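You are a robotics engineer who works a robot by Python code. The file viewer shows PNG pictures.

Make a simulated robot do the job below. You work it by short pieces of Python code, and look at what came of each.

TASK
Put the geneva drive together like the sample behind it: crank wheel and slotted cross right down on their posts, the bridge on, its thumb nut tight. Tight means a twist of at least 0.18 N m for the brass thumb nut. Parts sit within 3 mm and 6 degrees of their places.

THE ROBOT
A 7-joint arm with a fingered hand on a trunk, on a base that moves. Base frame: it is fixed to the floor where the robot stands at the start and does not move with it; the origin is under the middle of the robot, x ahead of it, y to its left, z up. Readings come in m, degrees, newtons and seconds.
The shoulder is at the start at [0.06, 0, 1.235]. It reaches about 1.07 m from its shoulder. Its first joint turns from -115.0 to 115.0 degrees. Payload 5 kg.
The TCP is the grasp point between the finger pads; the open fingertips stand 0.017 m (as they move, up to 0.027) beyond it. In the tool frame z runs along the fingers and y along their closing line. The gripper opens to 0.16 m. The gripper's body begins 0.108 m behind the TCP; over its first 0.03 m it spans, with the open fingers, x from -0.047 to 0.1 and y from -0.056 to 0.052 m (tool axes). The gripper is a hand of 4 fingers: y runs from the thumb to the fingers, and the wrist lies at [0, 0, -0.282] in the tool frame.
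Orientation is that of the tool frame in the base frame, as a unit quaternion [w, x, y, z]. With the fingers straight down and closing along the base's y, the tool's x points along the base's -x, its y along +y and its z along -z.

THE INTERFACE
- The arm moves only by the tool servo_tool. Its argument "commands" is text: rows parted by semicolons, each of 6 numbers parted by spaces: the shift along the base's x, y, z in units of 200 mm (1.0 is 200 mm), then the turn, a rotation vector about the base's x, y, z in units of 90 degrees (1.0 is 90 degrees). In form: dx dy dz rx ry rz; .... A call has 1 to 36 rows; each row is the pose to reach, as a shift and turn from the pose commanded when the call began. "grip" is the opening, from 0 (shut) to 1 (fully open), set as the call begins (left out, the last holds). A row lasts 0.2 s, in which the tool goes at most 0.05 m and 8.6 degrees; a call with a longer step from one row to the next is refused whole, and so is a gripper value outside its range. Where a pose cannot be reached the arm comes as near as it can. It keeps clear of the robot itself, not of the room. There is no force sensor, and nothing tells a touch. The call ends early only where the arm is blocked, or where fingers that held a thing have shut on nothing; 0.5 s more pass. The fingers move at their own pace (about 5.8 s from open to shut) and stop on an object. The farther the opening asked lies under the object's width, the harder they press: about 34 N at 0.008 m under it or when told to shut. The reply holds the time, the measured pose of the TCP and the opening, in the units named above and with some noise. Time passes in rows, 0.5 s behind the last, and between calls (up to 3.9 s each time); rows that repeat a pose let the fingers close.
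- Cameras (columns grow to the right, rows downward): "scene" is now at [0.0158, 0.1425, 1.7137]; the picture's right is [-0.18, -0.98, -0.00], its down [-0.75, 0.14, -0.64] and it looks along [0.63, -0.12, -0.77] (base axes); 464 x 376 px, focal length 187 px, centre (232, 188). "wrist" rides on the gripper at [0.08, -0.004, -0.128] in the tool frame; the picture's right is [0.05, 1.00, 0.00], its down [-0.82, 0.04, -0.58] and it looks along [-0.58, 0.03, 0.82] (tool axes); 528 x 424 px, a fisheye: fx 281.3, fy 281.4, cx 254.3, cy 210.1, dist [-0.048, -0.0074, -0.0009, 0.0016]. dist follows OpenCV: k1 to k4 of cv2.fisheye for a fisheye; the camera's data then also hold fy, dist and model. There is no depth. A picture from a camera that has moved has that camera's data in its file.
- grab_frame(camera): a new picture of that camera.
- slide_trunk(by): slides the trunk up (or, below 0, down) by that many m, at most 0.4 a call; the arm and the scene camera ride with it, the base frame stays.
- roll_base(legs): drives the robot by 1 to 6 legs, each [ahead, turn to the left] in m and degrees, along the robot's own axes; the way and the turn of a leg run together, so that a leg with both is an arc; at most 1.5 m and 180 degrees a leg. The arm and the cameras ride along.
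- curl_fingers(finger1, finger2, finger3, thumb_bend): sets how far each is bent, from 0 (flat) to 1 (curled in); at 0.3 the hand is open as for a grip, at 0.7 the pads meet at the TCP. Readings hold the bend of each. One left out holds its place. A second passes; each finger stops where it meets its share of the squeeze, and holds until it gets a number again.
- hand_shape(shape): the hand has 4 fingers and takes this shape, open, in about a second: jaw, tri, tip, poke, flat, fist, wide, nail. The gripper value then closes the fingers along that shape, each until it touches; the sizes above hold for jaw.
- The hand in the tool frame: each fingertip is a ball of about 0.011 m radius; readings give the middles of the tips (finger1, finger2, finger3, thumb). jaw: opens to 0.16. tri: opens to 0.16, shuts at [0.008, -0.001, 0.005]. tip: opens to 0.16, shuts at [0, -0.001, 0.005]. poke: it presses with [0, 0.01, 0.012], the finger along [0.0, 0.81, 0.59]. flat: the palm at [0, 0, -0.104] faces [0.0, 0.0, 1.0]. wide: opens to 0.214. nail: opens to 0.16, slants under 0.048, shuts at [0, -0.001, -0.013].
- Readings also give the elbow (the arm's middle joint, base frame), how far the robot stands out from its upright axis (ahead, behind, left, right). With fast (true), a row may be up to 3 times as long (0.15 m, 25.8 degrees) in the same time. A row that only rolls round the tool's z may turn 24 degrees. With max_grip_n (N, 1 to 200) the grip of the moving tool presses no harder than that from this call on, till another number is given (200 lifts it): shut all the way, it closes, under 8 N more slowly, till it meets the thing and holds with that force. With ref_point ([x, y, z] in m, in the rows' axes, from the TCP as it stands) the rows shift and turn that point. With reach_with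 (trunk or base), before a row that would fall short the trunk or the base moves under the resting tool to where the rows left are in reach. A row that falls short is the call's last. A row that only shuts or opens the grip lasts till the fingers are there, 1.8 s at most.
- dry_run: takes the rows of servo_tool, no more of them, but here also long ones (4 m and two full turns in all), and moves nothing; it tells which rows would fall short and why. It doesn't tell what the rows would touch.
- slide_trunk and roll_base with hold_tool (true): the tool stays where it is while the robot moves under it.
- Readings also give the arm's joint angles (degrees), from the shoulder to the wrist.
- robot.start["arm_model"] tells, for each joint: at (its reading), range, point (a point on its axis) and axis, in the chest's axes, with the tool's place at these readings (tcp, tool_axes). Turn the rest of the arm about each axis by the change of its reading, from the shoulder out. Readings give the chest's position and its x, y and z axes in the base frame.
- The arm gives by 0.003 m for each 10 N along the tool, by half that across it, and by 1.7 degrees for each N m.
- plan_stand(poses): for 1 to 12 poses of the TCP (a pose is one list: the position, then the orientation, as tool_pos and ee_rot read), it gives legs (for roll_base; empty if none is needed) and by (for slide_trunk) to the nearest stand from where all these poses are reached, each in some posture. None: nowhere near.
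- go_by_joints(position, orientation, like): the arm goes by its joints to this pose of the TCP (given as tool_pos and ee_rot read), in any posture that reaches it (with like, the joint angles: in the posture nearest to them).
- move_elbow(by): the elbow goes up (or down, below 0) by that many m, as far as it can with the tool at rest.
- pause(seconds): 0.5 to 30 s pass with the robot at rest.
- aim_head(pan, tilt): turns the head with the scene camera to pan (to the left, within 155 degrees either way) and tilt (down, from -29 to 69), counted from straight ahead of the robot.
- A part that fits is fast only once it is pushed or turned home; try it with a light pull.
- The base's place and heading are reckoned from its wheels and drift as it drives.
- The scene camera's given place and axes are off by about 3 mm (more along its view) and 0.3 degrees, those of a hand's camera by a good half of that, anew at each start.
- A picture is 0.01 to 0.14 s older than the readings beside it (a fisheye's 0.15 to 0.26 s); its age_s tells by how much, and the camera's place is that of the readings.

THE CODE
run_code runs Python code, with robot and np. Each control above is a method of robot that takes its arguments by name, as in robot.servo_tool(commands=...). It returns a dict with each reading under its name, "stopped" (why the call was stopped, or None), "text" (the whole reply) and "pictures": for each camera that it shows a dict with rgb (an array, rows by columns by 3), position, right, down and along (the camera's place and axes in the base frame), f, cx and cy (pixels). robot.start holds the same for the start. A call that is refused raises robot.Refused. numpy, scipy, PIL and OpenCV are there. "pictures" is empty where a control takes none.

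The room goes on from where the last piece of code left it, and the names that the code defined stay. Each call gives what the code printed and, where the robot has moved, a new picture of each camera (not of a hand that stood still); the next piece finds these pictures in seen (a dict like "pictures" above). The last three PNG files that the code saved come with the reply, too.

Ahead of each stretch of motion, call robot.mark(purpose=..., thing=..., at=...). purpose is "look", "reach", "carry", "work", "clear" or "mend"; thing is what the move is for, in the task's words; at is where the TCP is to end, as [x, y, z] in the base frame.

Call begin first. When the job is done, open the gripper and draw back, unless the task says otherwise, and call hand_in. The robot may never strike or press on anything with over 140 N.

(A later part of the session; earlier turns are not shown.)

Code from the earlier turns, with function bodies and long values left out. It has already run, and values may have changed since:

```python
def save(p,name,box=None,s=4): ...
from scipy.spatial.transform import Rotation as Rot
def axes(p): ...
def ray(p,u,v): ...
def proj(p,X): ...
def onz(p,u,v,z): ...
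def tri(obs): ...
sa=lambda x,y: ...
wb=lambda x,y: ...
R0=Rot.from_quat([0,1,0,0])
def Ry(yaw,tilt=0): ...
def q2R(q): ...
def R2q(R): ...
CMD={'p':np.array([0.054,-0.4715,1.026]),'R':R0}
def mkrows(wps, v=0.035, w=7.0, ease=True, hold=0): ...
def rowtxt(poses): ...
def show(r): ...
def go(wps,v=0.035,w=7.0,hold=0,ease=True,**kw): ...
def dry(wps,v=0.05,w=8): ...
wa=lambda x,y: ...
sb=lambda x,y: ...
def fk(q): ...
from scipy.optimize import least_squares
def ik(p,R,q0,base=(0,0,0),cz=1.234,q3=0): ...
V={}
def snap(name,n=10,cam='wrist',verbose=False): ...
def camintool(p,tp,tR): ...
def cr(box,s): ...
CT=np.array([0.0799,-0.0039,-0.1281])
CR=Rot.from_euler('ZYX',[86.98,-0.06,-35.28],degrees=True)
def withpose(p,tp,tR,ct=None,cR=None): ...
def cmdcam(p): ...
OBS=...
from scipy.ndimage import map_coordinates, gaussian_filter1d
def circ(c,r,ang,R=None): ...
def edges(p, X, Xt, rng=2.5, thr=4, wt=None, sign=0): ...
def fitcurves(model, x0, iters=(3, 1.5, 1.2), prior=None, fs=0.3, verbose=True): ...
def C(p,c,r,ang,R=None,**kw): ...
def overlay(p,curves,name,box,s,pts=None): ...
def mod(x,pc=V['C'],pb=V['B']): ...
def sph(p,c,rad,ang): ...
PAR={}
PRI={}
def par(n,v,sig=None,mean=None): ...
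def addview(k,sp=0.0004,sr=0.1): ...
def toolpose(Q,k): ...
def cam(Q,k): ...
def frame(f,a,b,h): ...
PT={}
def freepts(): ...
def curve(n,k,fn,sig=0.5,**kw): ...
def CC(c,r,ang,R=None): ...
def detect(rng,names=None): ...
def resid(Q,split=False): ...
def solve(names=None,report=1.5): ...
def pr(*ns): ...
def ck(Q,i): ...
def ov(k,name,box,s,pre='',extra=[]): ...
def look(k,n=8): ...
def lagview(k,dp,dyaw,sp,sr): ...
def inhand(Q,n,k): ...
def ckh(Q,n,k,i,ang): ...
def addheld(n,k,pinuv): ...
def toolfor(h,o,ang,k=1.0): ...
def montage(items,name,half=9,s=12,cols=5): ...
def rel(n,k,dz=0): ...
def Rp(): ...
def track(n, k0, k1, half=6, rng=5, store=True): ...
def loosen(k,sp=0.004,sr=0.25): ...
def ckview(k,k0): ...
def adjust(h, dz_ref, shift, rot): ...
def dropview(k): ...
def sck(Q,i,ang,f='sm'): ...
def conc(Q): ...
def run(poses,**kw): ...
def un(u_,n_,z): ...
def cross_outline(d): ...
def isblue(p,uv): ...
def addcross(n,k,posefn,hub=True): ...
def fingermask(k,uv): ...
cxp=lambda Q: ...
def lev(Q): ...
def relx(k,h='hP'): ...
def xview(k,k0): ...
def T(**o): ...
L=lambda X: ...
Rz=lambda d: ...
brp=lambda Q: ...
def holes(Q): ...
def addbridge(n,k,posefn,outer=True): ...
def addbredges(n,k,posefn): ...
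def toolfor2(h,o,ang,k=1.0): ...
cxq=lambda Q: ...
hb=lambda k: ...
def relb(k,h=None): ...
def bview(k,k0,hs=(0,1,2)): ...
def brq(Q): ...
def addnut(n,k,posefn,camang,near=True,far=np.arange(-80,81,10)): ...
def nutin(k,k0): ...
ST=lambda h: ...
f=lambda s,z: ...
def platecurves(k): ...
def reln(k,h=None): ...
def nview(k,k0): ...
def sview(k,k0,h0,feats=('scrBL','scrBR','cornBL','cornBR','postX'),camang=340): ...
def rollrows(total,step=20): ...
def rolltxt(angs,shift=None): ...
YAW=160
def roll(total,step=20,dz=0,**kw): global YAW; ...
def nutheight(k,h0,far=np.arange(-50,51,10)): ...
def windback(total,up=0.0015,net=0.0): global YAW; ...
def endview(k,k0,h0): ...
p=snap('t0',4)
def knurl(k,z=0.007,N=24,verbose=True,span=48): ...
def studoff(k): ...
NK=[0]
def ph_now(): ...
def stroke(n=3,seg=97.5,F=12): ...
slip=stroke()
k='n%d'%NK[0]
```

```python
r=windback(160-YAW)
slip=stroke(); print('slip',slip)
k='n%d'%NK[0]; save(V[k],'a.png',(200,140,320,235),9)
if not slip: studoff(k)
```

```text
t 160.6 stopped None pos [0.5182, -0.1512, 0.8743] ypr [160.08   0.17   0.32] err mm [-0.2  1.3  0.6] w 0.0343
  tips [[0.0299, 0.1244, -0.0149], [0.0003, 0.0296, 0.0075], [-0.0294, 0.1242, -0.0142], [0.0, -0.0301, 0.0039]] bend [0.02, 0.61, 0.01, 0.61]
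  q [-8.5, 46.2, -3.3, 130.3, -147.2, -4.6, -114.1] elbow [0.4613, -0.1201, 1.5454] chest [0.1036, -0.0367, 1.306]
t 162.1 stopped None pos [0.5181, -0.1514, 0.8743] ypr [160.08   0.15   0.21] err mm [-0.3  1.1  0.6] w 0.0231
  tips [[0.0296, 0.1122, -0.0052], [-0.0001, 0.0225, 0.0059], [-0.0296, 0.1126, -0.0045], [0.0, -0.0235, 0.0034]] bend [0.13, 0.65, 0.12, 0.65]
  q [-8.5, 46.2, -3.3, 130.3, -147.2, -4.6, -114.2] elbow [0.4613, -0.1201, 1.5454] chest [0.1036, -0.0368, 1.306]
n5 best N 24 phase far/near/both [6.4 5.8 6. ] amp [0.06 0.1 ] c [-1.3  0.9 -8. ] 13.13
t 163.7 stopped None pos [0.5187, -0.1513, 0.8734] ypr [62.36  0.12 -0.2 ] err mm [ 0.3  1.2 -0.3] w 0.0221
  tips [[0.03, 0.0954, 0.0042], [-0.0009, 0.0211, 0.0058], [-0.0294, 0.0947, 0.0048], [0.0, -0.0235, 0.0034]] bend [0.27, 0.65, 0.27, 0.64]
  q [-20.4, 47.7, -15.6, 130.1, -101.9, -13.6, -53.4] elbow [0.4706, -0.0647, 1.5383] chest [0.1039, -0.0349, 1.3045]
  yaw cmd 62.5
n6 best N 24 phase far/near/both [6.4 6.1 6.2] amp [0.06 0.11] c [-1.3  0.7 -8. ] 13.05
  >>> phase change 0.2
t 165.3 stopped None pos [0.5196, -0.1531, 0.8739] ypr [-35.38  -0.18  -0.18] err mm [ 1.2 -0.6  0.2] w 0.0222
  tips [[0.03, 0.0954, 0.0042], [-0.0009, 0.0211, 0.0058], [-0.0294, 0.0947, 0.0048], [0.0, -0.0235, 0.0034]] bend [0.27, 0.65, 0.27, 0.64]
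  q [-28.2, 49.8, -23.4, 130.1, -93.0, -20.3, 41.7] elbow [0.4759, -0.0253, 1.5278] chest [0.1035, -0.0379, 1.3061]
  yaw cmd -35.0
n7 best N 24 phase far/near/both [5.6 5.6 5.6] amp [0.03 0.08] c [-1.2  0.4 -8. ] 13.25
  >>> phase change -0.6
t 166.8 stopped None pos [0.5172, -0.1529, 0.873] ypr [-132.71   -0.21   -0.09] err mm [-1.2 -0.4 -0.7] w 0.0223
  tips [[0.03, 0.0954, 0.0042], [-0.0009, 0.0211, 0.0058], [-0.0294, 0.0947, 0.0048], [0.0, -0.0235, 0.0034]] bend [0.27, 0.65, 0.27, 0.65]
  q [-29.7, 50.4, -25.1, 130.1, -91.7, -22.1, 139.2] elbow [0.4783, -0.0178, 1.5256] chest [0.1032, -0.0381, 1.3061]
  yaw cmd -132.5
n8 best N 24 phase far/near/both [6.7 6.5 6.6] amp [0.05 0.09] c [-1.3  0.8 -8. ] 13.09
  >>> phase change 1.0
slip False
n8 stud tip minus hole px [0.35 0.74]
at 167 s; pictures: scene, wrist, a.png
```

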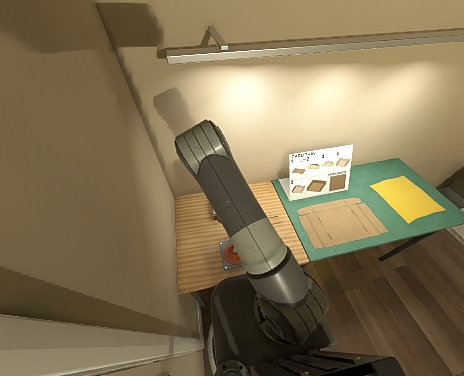

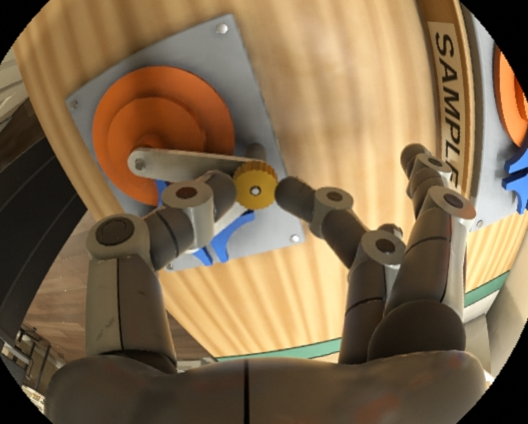

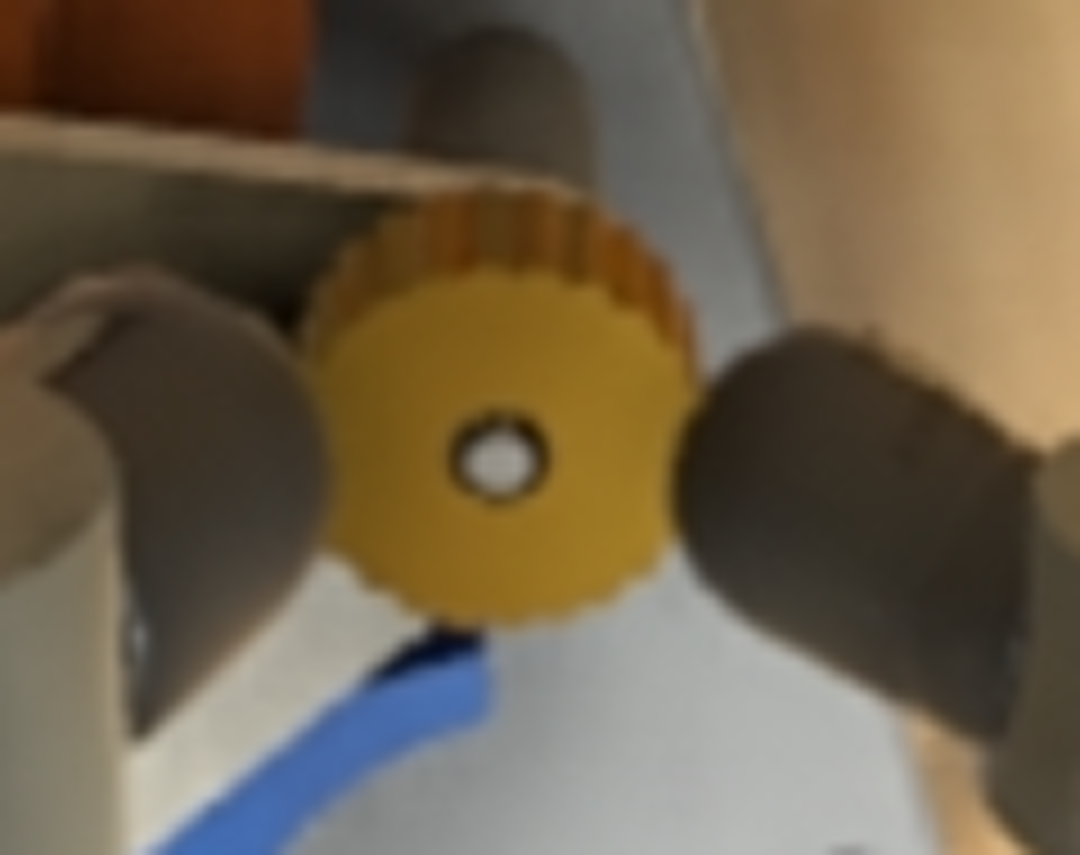

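```python
r=windback(160-YAW)
slip=stroke(); print('slip',slip)
k='n%d'%NK[0]; save(V[k],'a.png',(200,140,320,235),9)
if not slip: studoff(k)
```

```text
t 171.3 stopped None pos [0.5179, -0.1525, 0.8738] ypr [160.08   0.15   0.21] err mm [-0.5  0.   0.1] w 0.0351
  tips [[0.0301, 0.1237, -0.0137], [0.0, 0.0282, 0.0066], [-0.0301, 0.1237, -0.0146], [0.0003, -0.0306, 0.0041]] bend [0.01, 0.61, 0.02, 0.61]
  q [-8.9, 45.9, -3.9, 130.4, -143.2, -5.2, -117.8] elbow [0.457, -0.1207, 1.5474] chest [0.1032, -0.0366, 1.3044]
t 172.8 stopped None pos [0.5179, -0.1526, 0.8738] ypr [160.08   0.15   0.21] err mm [-0.5 -0.1  0.1] w 0.0233
  tips [[0.0303, 0.1128, -0.0052], [0.0002, 0.0213, 0.0062], [-0.0303, 0.1119, -0.005], [-0.0003, -0.0234, 0.0028]] bend [0.11, 0.65, 0.13, 0.64]
  q [-8.9, 46.0, -3.9, 130.4, -143.2, -5.2, -117.8] elbow [0.457, -0.1207, 1.5474] chest [0.1031, -0.0365, 1.3044]
n9 best N 24 phase far/near/both [-1.9 -0.8 -1.2] amp [0.04 0.07] c [-1.9  0.4 -8. ] 13.03
t 174.5 stopped None pos [0.5194, -0.1502, 0.8746] ypr [62.1  -0.29 -0.18] err mm [1.  2.3 0.9] w 0.0232
  tips [[0.0301, 0.1108, -0.0036], [-0.0003, 0.0203, 0.0064], [-0.0298, 0.1103, -0.0041], [-0.0003, -0.0234, 0.0028]] bend [0.15, 0.65, 0.14, 0.64]
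  q [-20.0, 47.2, -15.4, 130.5, -101.6, -13.7, -53.8] elbow [0.4676, -0.0682, 1.5405] chest [0.103, -0.0363, 1.3044]
  yaw cmd 62.5
n10 best N 24 phase far/near/both [4.  4.1 4.1] amp [0.05 0.1 ] c [-2.7 -0.1 -8. ] 12.86
  >>> phase change 5.3
slip True
at 174 s; pictures: scene, wrist, a.png
```

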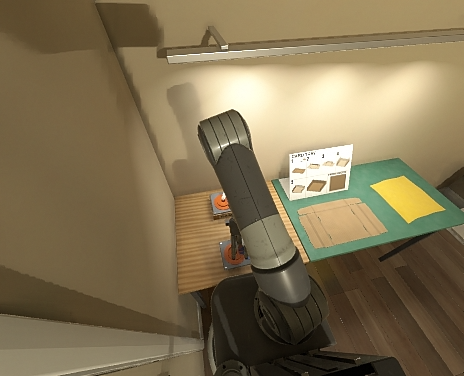

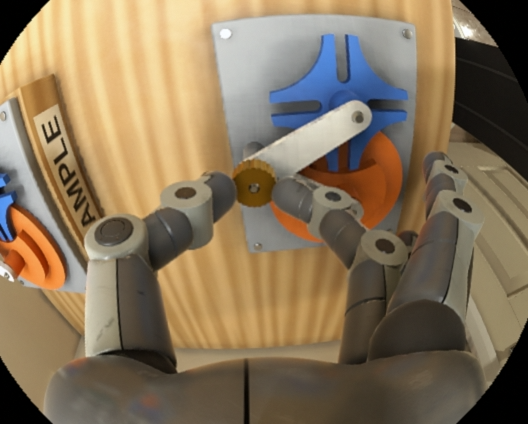

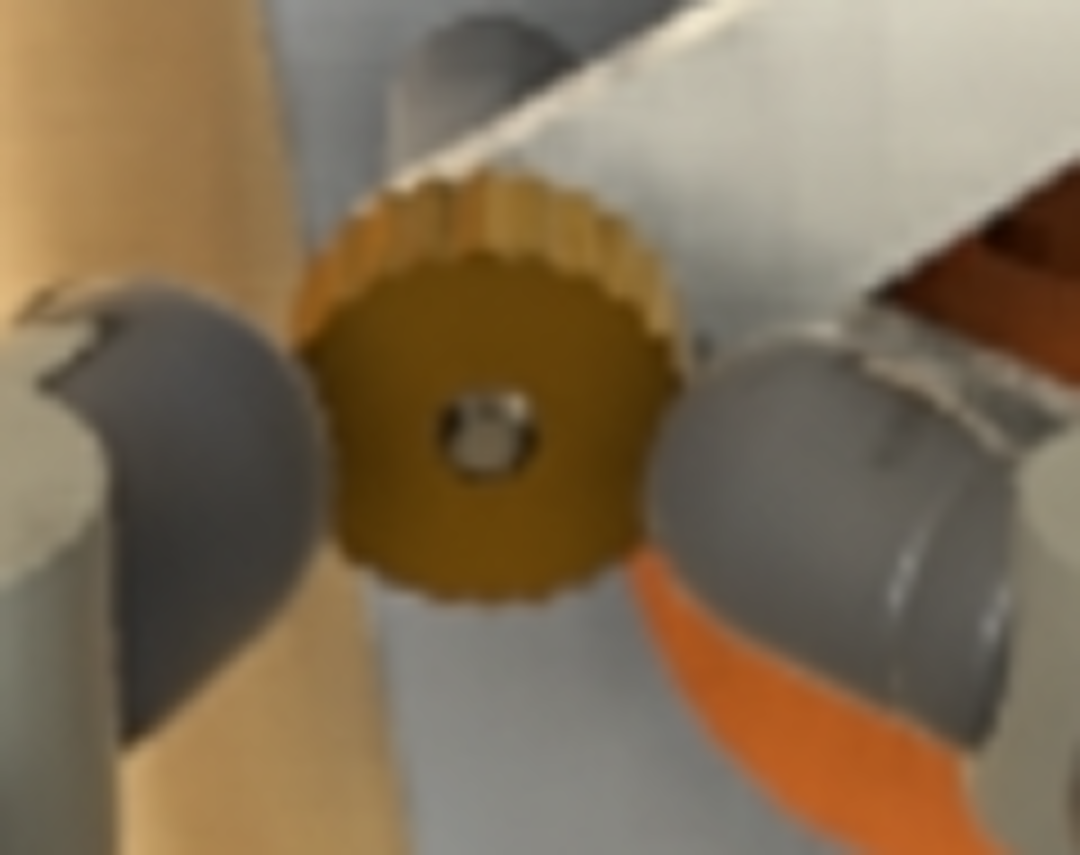

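```python
t=ST(0.0605)+[0,0,-0.0004]
robot.mark(purpose='work',thing='brass thumb nut',at=t.tolist())
r=windback(-7.5-YAW,up=0.001)
r=go([(t,CMD['R'])],v=0.002)
p=look('u'); loosen('u',0.003,0.15)
save(p,'a.png',(120,50,400,280),4.4)
```

```text
t 176.9 stopped None pos [0.5194, -0.1512, 0.873] ypr [-7.91 -0.1   0.24] err mm [ 1.   1.3 -0.7] w 0.0373
  tips [[0.0301, 0.1242, -0.0154], [0.0, 0.0289, 0.0059], [-0.0304, 0.1198, -0.0108], [0.0004, -0.0292, 0.0039]] bend [0.02, 0.61, 0.04, 0.61]
  q [-26.6, 49.1, -22.0, 130.3, -94.0, -19.4, 14.0] elbow [0.4733, -0.0355, 1.5302] chest [0.1034, -0.0363, 1.3044]
t 178.1 stopped None pos [0.5193, -0.153, 0.8684] ypr [-7.68 -0.1   0.24] err mm [ 0.6 -0.2  0.4] w 0.0373
  tips [[0.0301, 0.1242, -0.0154], [0.0, 0.0289, 0.0059], [-0.0311, 0.125, -0.0156], [0.0004, -0.0292, 0.0039]] bend [0.02, 0.61, 0.01, 0.61]
  q [-25.7, 49.9, -21.3, 129.8, -92.7, -19.0, 12.0] elbow [0.4791, -0.0382, 1.5231] chest [0.1033, -0.0364, 1.3044]
t 178.6 stopped None pos [0.5194, -0.1528, 0.8686] ypr [-7.68 -0.1   0.24] err mm [ 0.7 -0.   0.6] w 0.0373
  tips [[0.0301, 0.1242, -0.0154], [0.0, 0.0289, 0.0059], [-0.0311, 0.125, -0.0156], [0.0004, -0.0292, 0.0039]] bend [0.02, 0.61, 0.01, 0.61]
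  q [-25.8, 49.8, -21.3, 129.8, -92.8, -19.0, 12.0] elbow [0.4791, -0.0382, 1.5231] chest [0.1032, -0.0364, 1.3044]
u reading-cmd [-0.1997 -0.7295  1.1406] [ 0.1709 -0.1406 -0.0786]
at 179 s; pictures: scene, wrist, a.png
```

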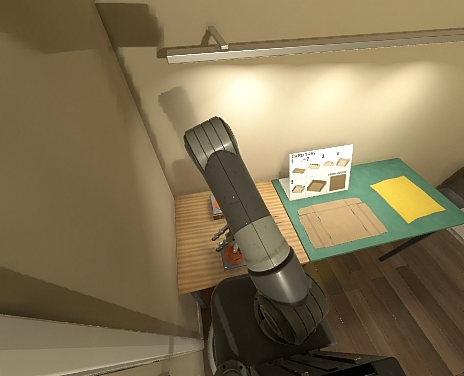

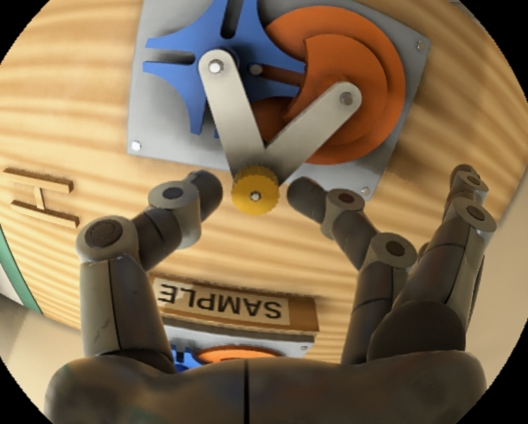

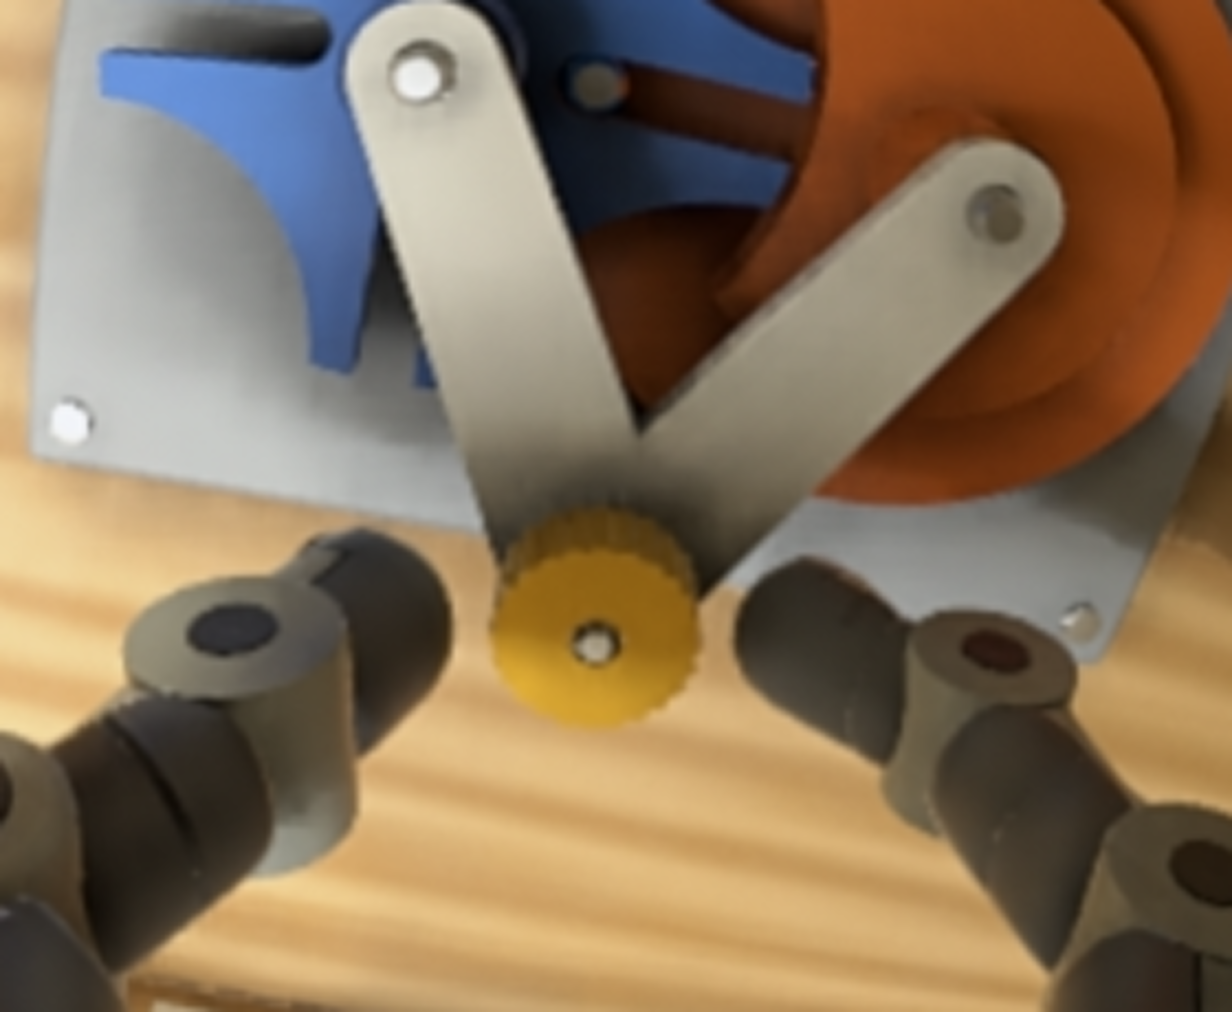

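```python
ua=cr((120,50),4.4)
for n_,uv in dict(scrBR=(70,424),scrBL=(1079,625),postX=(416,77),postC=(997,217),stud=(595,646),pinM=(596,86)).items(): OBS[n_]['u']=ua(*uv)
solve(['vu']); nutheight('u',0.056,far=np.arange(-80,81,10))
knurl('u',z=0.005)
r=go([(CMD['p'],CMD['R'])],grip=0,max_grip_n=24)
def phw():
    r=robot.pause(seconds=0.5); show(r); NK[0]+=1; k='n%d'%NK[0]; snap(k,6); return knurl(k,z=0.005)
p0=phw(); save(V['n%d'%NK[0]],'a.png',(170,140,340,240),7)
r=roll(-7,4); p1=phw(); print('slip',(p1-p0+4)%15-4); save(V['n%d'%NK[0]],'b.png',(170,140,340,240),7)
```

```text
cost 362.2 2704 {'postX:o': 5.0, 'postX:r': 4.1, 'postC:B': 2.0, 'postC:q': 1.8, 'postC:s': 1.8, 'postC:u': 2.7, 'scrBR:a': 1.6, 'scrBL:e': 1.7, 'scrBL:q': 1.9, 'scrBL:s': 2.1, 'scrBL:t': 1.8, 'cornBL:L': 1.8, 'cornBL:Q': 1.7, 'cornBL:q': 2.0, 'cornBL:s': 1.6, 'cornBL:t': 1.6, 'cornBR:L': 1.7, 'scrFR:U': 1.8, 'cornFR:U': 1.8, 'cornFL:L': 2.0, 'scornFL:D': 1.9, 'pinM:u': 2.0}
su [-0.04 -0.02 55.81  6.99  8.64] +- [ 0.11  0.14  0.32 14.97 16.86]
nut top in tool [-0.0002  0.0008  0.0048] true-cmd [ 0.0008 -0.      0.0005] tcp h 0.06058657992247052
u best N 24 phase far/near/both [-0.9 -0.3 -0.5] amp [0.03 0.07] c [ 0.4  0.9 -5. ] 13.37
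t 180.1 stopped None pos [0.5198, -0.1525, 0.8682] ypr [-7.45 -0.09  0.35] err mm [1.1 0.3 0.2] w 0.0229
  tips [[0.0296, 0.1133, -0.0049], [0.0, 0.0206, 0.0056], [-0.0302, 0.1113, -0.0045], [0.0003, -0.0228, 0.0031]] bend [0.12, 0.65, 0.13, 0.64]
  q [-25.5, 49.9, -21.2, 129.8, -92.6, -19.2, 11.8] elbow [0.4799, -0.0413, 1.5258] chest [0.1034, -0.0364, 1.3044]
t 180.6 stopped None pos [0.519, -0.1531, 0.8676] ypr [-7.45 -0.09  0.35] err mm [ 0.3 -0.3 -0.4] w 0.0227
  tips [[0.03, 0.1005, 0.0017], [0.0, 0.0206, 0.0056], [-0.0305, 0.0998, 0.0027], [0.0003, -0.0232, 0.0038]] bend [0.22, 0.65, 0.23, 0.64]
  q [-25.7, 49.8, -21.2, 129.8, -92.7, -19.0, 11.9] elbow [0.4801, -0.0376, 1.5257] chest [0.1033, -0.0363, 1.3044]
n11 best N 24 phase far/near/both [-1.1 -0.1 -0.4] amp [0.03 0.06] c [ 0.2  0.5 -5. ] 13.34
t 181.6 stopped None pos [0.5192, -0.1531, 0.8673] ypr [-14.36   0.01   0.11] err mm [ 0.5 -0.3 -0.7] w 0.0225
  tips [[0.0303, 0.0953, 0.0052], [0.0, 0.0206, 0.0056], [-0.03, 0.0928, 0.0036], [0.0001, -0.023, 0.0028]] bend [0.27, 0.65, 0.27, 0.64]
  q [-26.4, 50.1, -21.8, 129.6, -93.4, -19.5, 20.1] elbow [0.4805, -0.0332, 1.5247] chest [0.1033, -0.0365, 1.3044]
  yaw cmd -14.5
t 182.1 stopped None pos [0.5192, -0.153, 0.8673] ypr [-14.25   0.01   0.11] err mm [ 0.5 -0.2 -0.7] w 0.0224
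  tips [[0.0303, 0.0953, 0.0052], [-0.0002, 0.02, 0.0058], [-0.03, 0.0928, 0.0036], [0.0001, -0.023, 0.0028]] bend [0.27, 0.65, 0.27, 0.64]
  q [-26.4, 50.1, -21.8, 129.6, -93.3, -19.5, 19.9] elbow [0.4805, -0.0332, 1.5247] chest [0.1033, -0.0364, 1.3044]
n12 best N 24 phase far/near/both [6.3 6.3 6.3] amp [0.02 0.07] c [ 0.3  0.3 -5. ] 13.43
slip 6.693264101442349
at 182 s; pictures: scene, wrist, a.png, b.png
```

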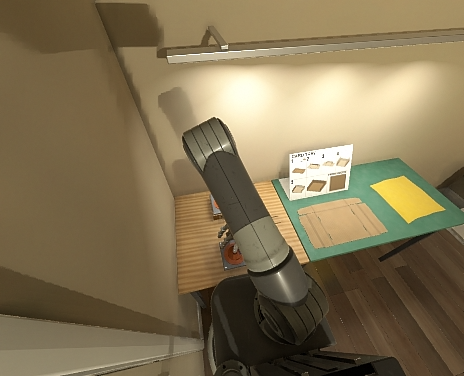

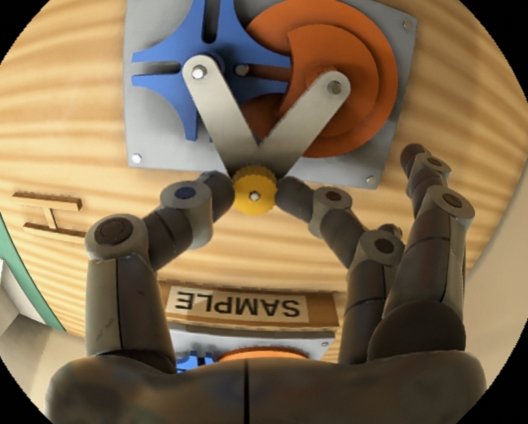

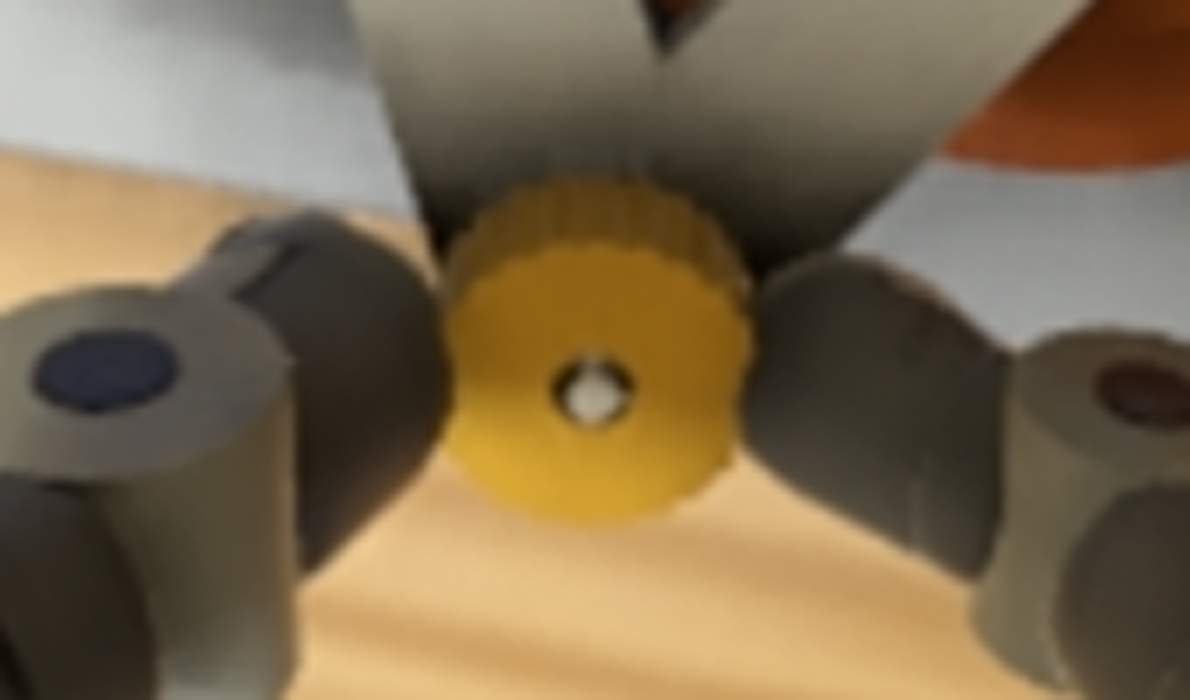

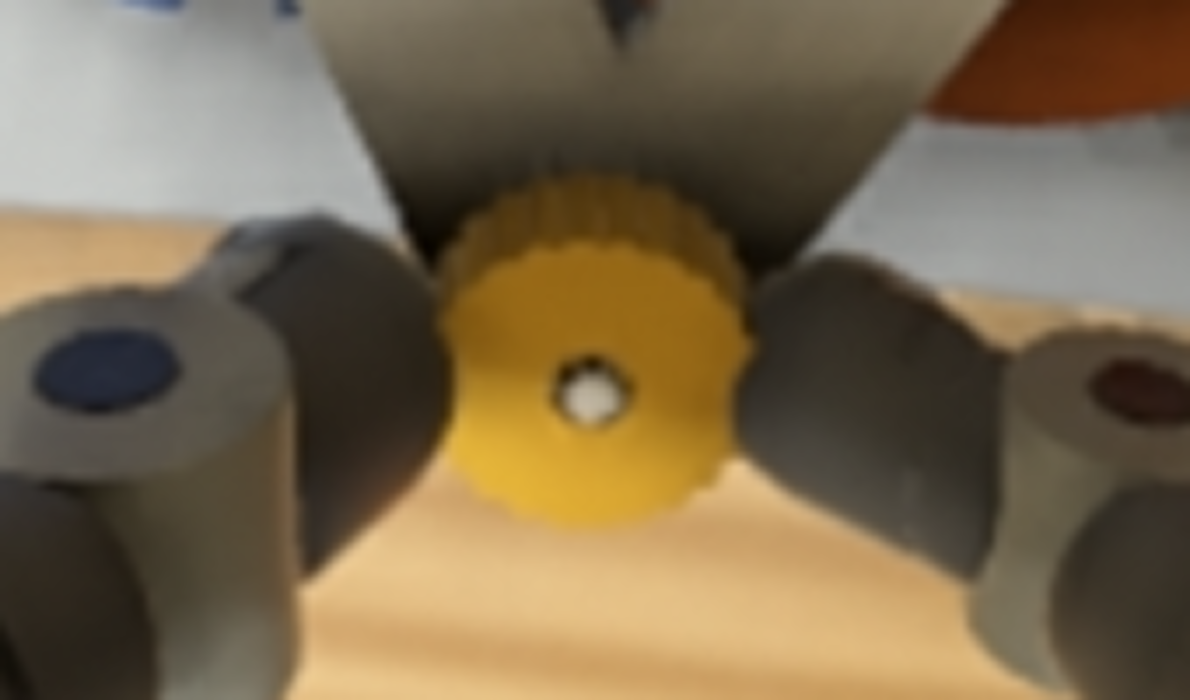

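```python
def regview(k,k0='u'):
    addview(k); PRI['v'+k]=(np.zeros(6),np.r_[[0.003]*3,[np.radians(0.3)]*2,np.radians(2)]); PAR['v'+k]=PAR['v'+k0].copy()
    Q=dict(PAR); p0=cam(Q,k0)
    pts=[]
    # dense patches on known planes: plate screws, bridge ends, crank rim, cross, stand on the table
    for n_ in('scrBR','scrBL','scrFL','cornBR','cornFL','postX','postC','pinM','stud'): pts.append(PT[n_](Q))
    for uv,z in(((70,185),0.806),((75,222),0.806),((38,192),0.803),((147,68),0.826),((197,132),0.826),((318,332),0.8475),((250,308),0.825),((200,300),0.825)): pts.append(onz(p0,*uv,z))
    obs=[]
    import io,contextlib
    for i,X in enumerate(pts):
        PT['_t']=lambda Q,X=X:X; OBS.pop('_t',None)
        with contextlib.redirect_stdout(io.StringIO()): track('_t',k0,k,half=7,rng=4)
        if '_t' in OBS: obs.append((X,OBS.pop('_t')[k]))
    def f(d):
        Q=dict(PAR); Q['v'+k]=d; return np.r_[((proj(cam(Q,k),np.array([o[0] for o in obs]))-np.array([o[1] for o in obs]))/0.2).ravel(),d/PRI['v'+k][1]]
    s=least_squares(f,PAR['v'+k],loss='soft_l1',x_scale='jac'); PAR['v'+k]=s.x
    tp,tRm=toolpose(PAR,k); print(k,len(obs),'rms',round(0.2*np.sqrt(np.mean(s.fun**2)),2),'true-cmd',np.round((tp-V[k]['cp'])*1000,2),np.round(np.degrees((tRm*V[k]['cR'].inv()).as_rotvec()),3))
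tp,tRm=toolpose(PAR,'u'); print('u',np.round((tp-V['u']['cp'])*1000,2),np.degrees((tRm*V['u']['cR'].inv()).as_rotvec()))
regview('n11'); regview('n12')
```

```text
u [-0.28 -0.74  0.49] [ 0.1728  0.1385 -0.13  ]
n11 reading-cmd [-0.0187 -0.3917  1.0798] [ 0.2555 -0.1751 -0.0436]
n11 16 rms 0.12 true-cmd [-0.1  -0.43  0.35] [ 0.32   0.029 -0.119]
n12 reading-cmd [-1.1493 -0.2225  0.8554] [0.1341 0.1252 0.1073]
n12 16 rms 0.66 true-cmd [ 0.02 -0.24  0.19] [0.21  0.219 0.159]
at 182 s; pictures: none, as the robot has not moved
```

```python
robot.mark(purpose='work',thing='brass thumb nut',at=CMD['p'].tolist())
angs=np.array([-0.5,-2,-5,-9,-12.])
r=robot.servo_tool(commands=rolltxt(angs),grip=0,max_grip_n=40); CMD['R']=Rz(-12)*CMD['R']; YAW-=12; show(r)
p2=phw(); print('phase change',(p2-p1)%15); k='n%d'%NK[0]; regview(k); save(V[k],'b.png',(170,140,340,240),7)
```

```text
t 183.5 stopped None pos [0.5203, -0.1541, 0.8665] ypr [-26.35   0.03   0.11] err mm [ 1.6 -1.3 -1.5] w 0.0224
  tips [[0.0303, 0.0953, 0.0052], [-0.0002, 0.02, 0.0058], [-0.03, 0.0928, 0.0036], [0.0001, -0.023, 0.0028]] bend [0.27, 0.66, 0.27, 0.64]
  q [-26.6, 50.2, -22.0, 129.6, -92.5, -19.6, 31.2] elbow [0.4833, -0.0353, 1.5255] chest [0.1035, -0.0371, 1.3044]
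t 184.0 stopped None pos [0.5203, -0.154, 0.8665] ypr [-26.35  -0.09   0.14] err mm [ 1.6 -1.2 -1.5] w 0.0224
  tips [[0.0303, 0.0953, 0.0052], [-0.0002, 0.02, 0.0058], [-0.03, 0.0928, 0.0036], [0.0001, -0.023, 0.0028]] bend [0.27, 0.66, 0.27, 0.64]
  q [-26.6, 50.2, -22.0, 129.6, -92.4, -19.6, 31.2] elbow [0.4833, -0.0353, 1.5255] chest [0.1036, -0.0366, 1.3044]
n13 best N 24 phase far/near/both [-1.6 -1.5 -1.5] amp [0.02 0.1 ] c [-1.   0.5 -5. ] 13.47
phase change 7.167580514445561
n13 reading-cmd [ 1.4027 -0.7199  1.0664] [ 0.1129 -0.1292  0.1779]
n13 11 rms 0.18 true-cmd [ 1.21 -1.02 -0.52] [-0.048  0.135  0.123]
at 184 s; pictures: scene, wrist, b.png
```

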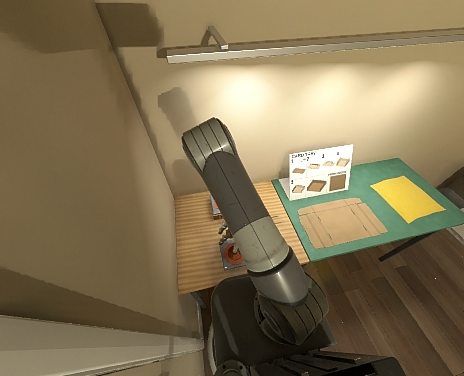

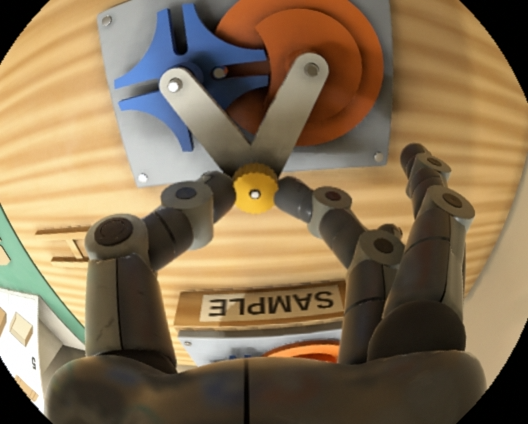

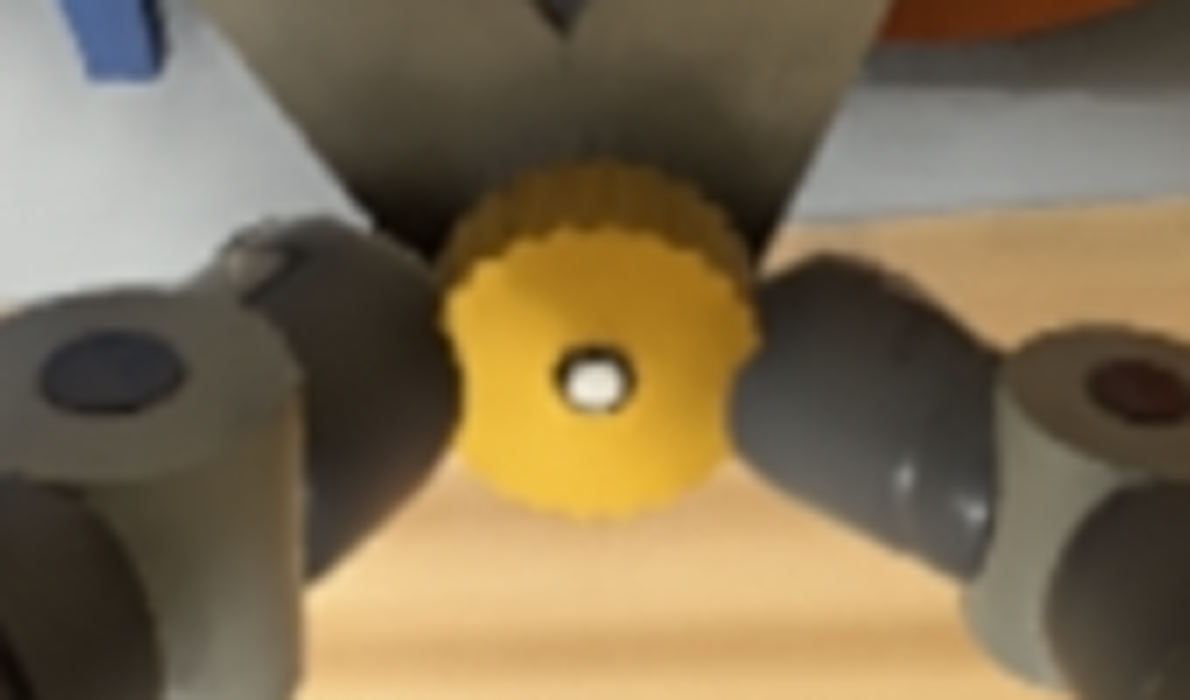

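```python
r=go([(CMD['p'],CMD['R'])],grip=0.21)
p3=phw(); k='n%d'%NK[0]; regview(k)
r=roll(20,8)
r=go([(CMD['p'],CMD['R'])],grip=0,max_grip_n=40)
p4=phw(); k4='n%d'%NK[0]; regview(k4); save(V[k4],'a.png',(170,140,340,240),7)
r=roll(-13,5); p5=phw(); k='n%d'%NK[0]; regview(k); print('slip',(p5-p4+1)%15-1); save(V[k],'b.png',(170,140,340,240),7)
```

```text
t 185.3 stopped None pos [0.5193, -0.1523, 0.8681] ypr [-26.35  -0.03  -0.11] err mm [0.6 0.5 0.1] w 0.0336
  tips [[0.0303, 0.1181, -0.0091], [0.0005, 0.0268, 0.0059], [-0.0303, 0.1149, -0.0084], [0.0, -0.0283, 0.004]] bend [0.07, 0.62, 0.1, 0.62]
  q [-26.8, 50.2, -22.0, 129.7, -92.5, -19.5, 31.5] elbow [0.4807, -0.0355, 1.5247] chest [0.1032, -0.0363, 1.3044]
t 185.8 stopped None pos [0.5194, -0.1524, 0.8682] ypr [-26.35  -0.03  -0.11] err mm [0.7 0.4 0.2] w 0.0339
  tips [[0.0296, 0.1241, -0.0135], [0.0005, 0.0268, 0.0059], [-0.0297, 0.1241, -0.0143], [0.0, -0.0283, 0.004]] bend [0.02, 0.62, 0.02, 0.62]
  q [-26.8, 50.2, -22.0, 129.7, -92.6, -19.5, 31.5] elbow [0.4807, -0.0355, 1.5247] chest [0.1032, -0.0364, 1.3044]
n14 best N 16 phase far/near/both [7.4 4.3 5.4] amp [0.02 0.03] c [-1.9  4.5 -5. ] 13.01
n14 reading-cmd [0.5993 0.7121 0.0266] [ 0.0674 -0.0006 -0.03  ]
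n14 11 rms 0.18 true-cmd [-0.53  0.44 -0.41] [-0.124  0.338  0.017]
t 187.0 stopped None pos [0.5199, -0.1527, 0.8676] ypr [-6.54  0.11 -0.01] err mm [ 1.2  0.1 -0.4] w 0.0339
  tips [[0.0297, 0.1244, -0.0153], [0.0005, 0.0268, 0.0059], [-0.0297, 0.1241, -0.0143], [0.0, -0.0283, 0.004]] bend [0.01, 0.62, 0.02, 0.62]
  q [-26.1, 49.9, -21.4, 129.7, -93.7, -18.8, 12.1] elbow [0.4791, -0.0373, 1.5246] chest [0.1033, -0.0363, 1.3044]
  yaw cmd -6.5
t 188.3 stopped None pos [0.5204, -0.1532, 0.8673] ypr [-7.11  0.14  0.34] err mm [ 1.7 -0.4 -0.7] w 0.0202
  tips [[0.0296, 0.1129, -0.0049], [0.0007, 0.0207, 0.0065], [-0.0302, 0.1119, -0.0054], [0.0001, -0.0218, 0.0038]] bend [0.12, 0.65, 0.13, 0.65]
  q [-25.5, 49.9, -21.2, 129.7, -93.3, -19.2, 11.9] elbow [0.4768, -0.0414, 1.5234] chest [0.1034, -0.0365, 1.3044]
t 188.8 stopped None pos [0.5204, -0.1532, 0.8673] ypr [-7.11  0.14  0.45] err mm [ 1.7 -0.4 -0.7] w 0.0202
  tips [[0.0302, 0.1021, 0.0007], [0.0007, 0.0207, 0.0065], [-0.0298, 0.1001, 0.0022], [0.0001, -0.0218, 0.0038]] bend [0.21, 0.65, 0.23, 0.65]
  q [-25.4, 49.9, -21.1, 129.7, -93.3, -19.2, 11.8] elbow [0.4792, -0.0407, 1.5227] chest [0.1034, -0.0366, 1.3044]
n15 best N 24 phase far/near/both [-5.4 -4.5 -4.8] amp [0.04 0.06] c [ 0.1  1.  -5. ] 13.39
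n15 reading-cmd [ 0.1816  0.1466 -0.4013] [ 0.5494 -0.0591 -0.5541]
n15 16 rms 0.17 true-cmd [ 0.21 -0.95  0.02] [ 0.497  0.147 -0.557]
t 190.1 stopped None pos [0.5201, -0.1531, 0.8671] ypr [-19.    -0.09   0.13] err mm [ 1.4 -0.3 -0.9] w 0.0201
  tips [[0.0288, 0.0961, 0.004], [0.0002, 0.02, 0.0064], [-0.0299, 0.0951, 0.005], [0.0001, -0.0218, 0.0038]] bend [0.26, 0.65, 0.26, 0.65]
  q [-26.2, 50.0, -21.6, 129.7, -92.8, -19.2, 23.8] elbow [0.4793, -0.0384, 1.5252] chest [0.1034, -0.037, 1.3044]
  yaw cmd -19.5
t 190.6 stopped None pos [0.52, -0.1531, 0.8671] ypr [-19.    -0.09   0.13] err mm [ 1.3 -0.3 -0.9] w 0.0201
  tips [[0.0288, 0.0961, 0.004], [0.0002, 0.02, 0.0064], [-0.0299, 0.0951, 0.005], [0.0001, -0.0218, 0.0038]] bend [0.26, 0.65, 0.26, 0.65]
  q [-26.2, 50.0, -21.6, 129.7, -92.8, -19.2, 23.7] elbow [0.4793, -0.0384, 1.5252] chest [0.1034, -0.0368, 1.3044]
n16 best N 24 phase far/near/both [1.5 0.1 0.3] amp [0.02 0.09] c [ 0.5  0.8 -5. ] 13.44
n16 reading-cmd [ 0.1646 -1.0993 -0.4832] [ 0.2137 -0.1016  0.6391]
n16 14 rms 0.2 true-cmd [-0.19 -0.61 -0.2 ] [0.045 0.28  0.562]
slip 5.1707662832250545
at 191 s; pictures: scene, wrist, a.png, b.png
```

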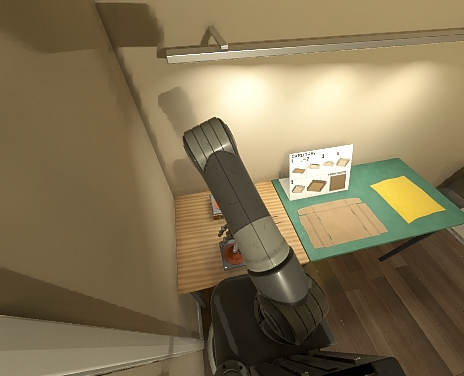

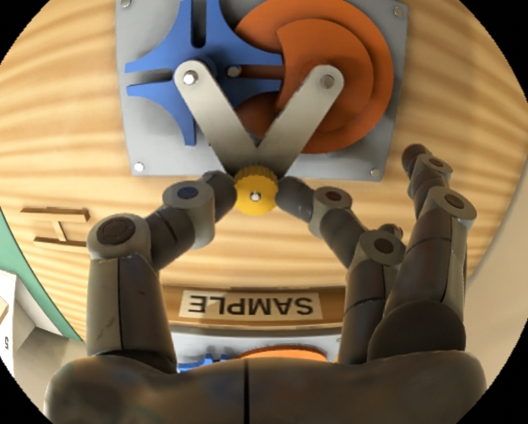

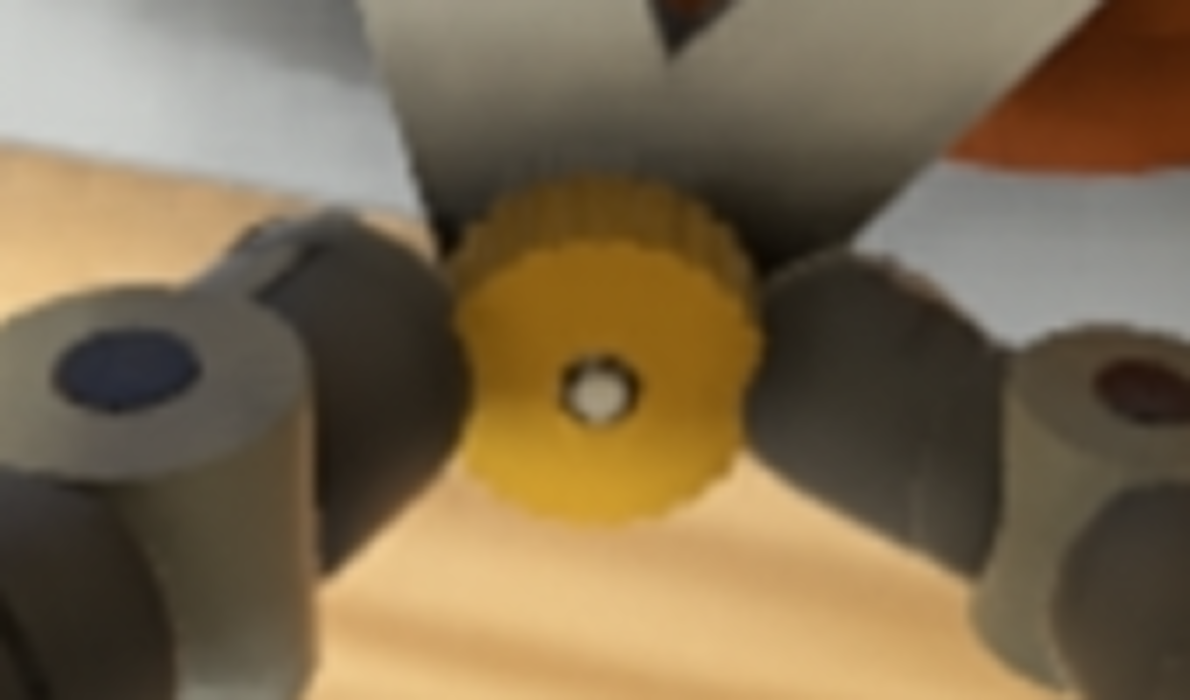

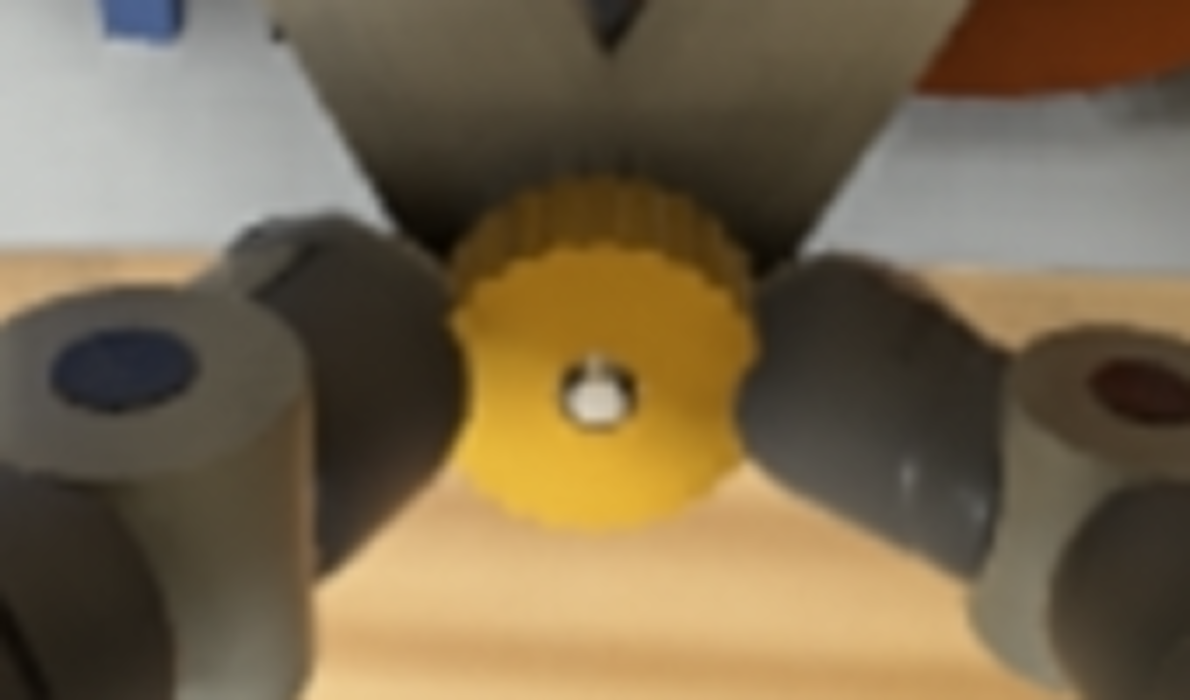

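```python
robot.mark(purpose='clear',thing='brass thumb nut',at=CMD['p'].tolist())
r=go([(CMD['p'],CMD['R'])],grip=0.27)
p6=phw(); k='n%d'%NK[0]; regview(k); save(V[k],'b.png',(170,140,340,240),7)
for kk in('u','n11','n12','n13','n15','n16',k):
    y=(toolpose(PAR,kk)[1]*R0.inv()).as_euler('ZYX',degrees=True)[0]; print(kk,round(y,2),'nut world phase',round((y+knurl(kk,z=0.005,verbose=False)+7.5)%15-7.5,1))
```

```text
t 192.1 stopped None pos [0.5188, -0.151, 0.8677] ypr [-19.58   0.02   0.11] err mm [ 0.1  1.8 -0.3] w 0.0448
  tips [[0.0298, 0.1196, -0.0109], [0.0002, 0.0322, 0.006], [-0.0299, 0.1223, -0.0147], [-0.0002, -0.0352, 0.0039]] bend [0.04, 0.59, 0.03, 0.58]
  q [-26.3, 49.9, -21.5, 129.9, -92.7, -19.1, 24.5] elbow [0.4773, -0.0361, 1.5241] chest [0.1032, -0.0364, 1.3044]
t 192.6 stopped None pos [0.5188, -0.1511, 0.8677] ypr [-19.58   0.     0.  ] err mm [ 0.1  1.7 -0.3] w 0.0448
  tips [[0.0299, 0.1246, -0.0153], [0.0002, 0.0322, 0.006], [-0.0298, 0.1245, -0.0146], [-0.0002, -0.0352, 0.0039]] bend [0.01, 0.59, 0.02, 0.58]
  q [-26.4, 49.9, -21.6, 129.9, -92.7, -19.1, 24.5] elbow [0.4804, -0.0355, 1.5257] chest [0.1032, -0.0364, 1.3044]
n17 best N 23 phase far/near/both [-3.6  6.1  6.7] amp [0.01 0.05] c [ 0.2  0.4 -5. ] 13.35
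n17 reading-cmd [-0.4725  1.2635  1.5876] [ 0.0814 -0.0423 -0.1378]
n17 14 rms 0.19 true-cmd [-0.48  0.84  0.64] [ 0.006  0.213 -0.167]
u -7.63 nut world phase 6.9
n11 -7.62 nut world phase 7.0
n12 -14.34 nut world phase 6.9
n13 -26.38 nut world phase 2.1
n15 -7.06 nut world phase 3.1
n16 -18.94 nut world phase -3.6
n17 -19.67 nut world phase 2.0
at 193 s; pictures: scene, wrist, b.png
```

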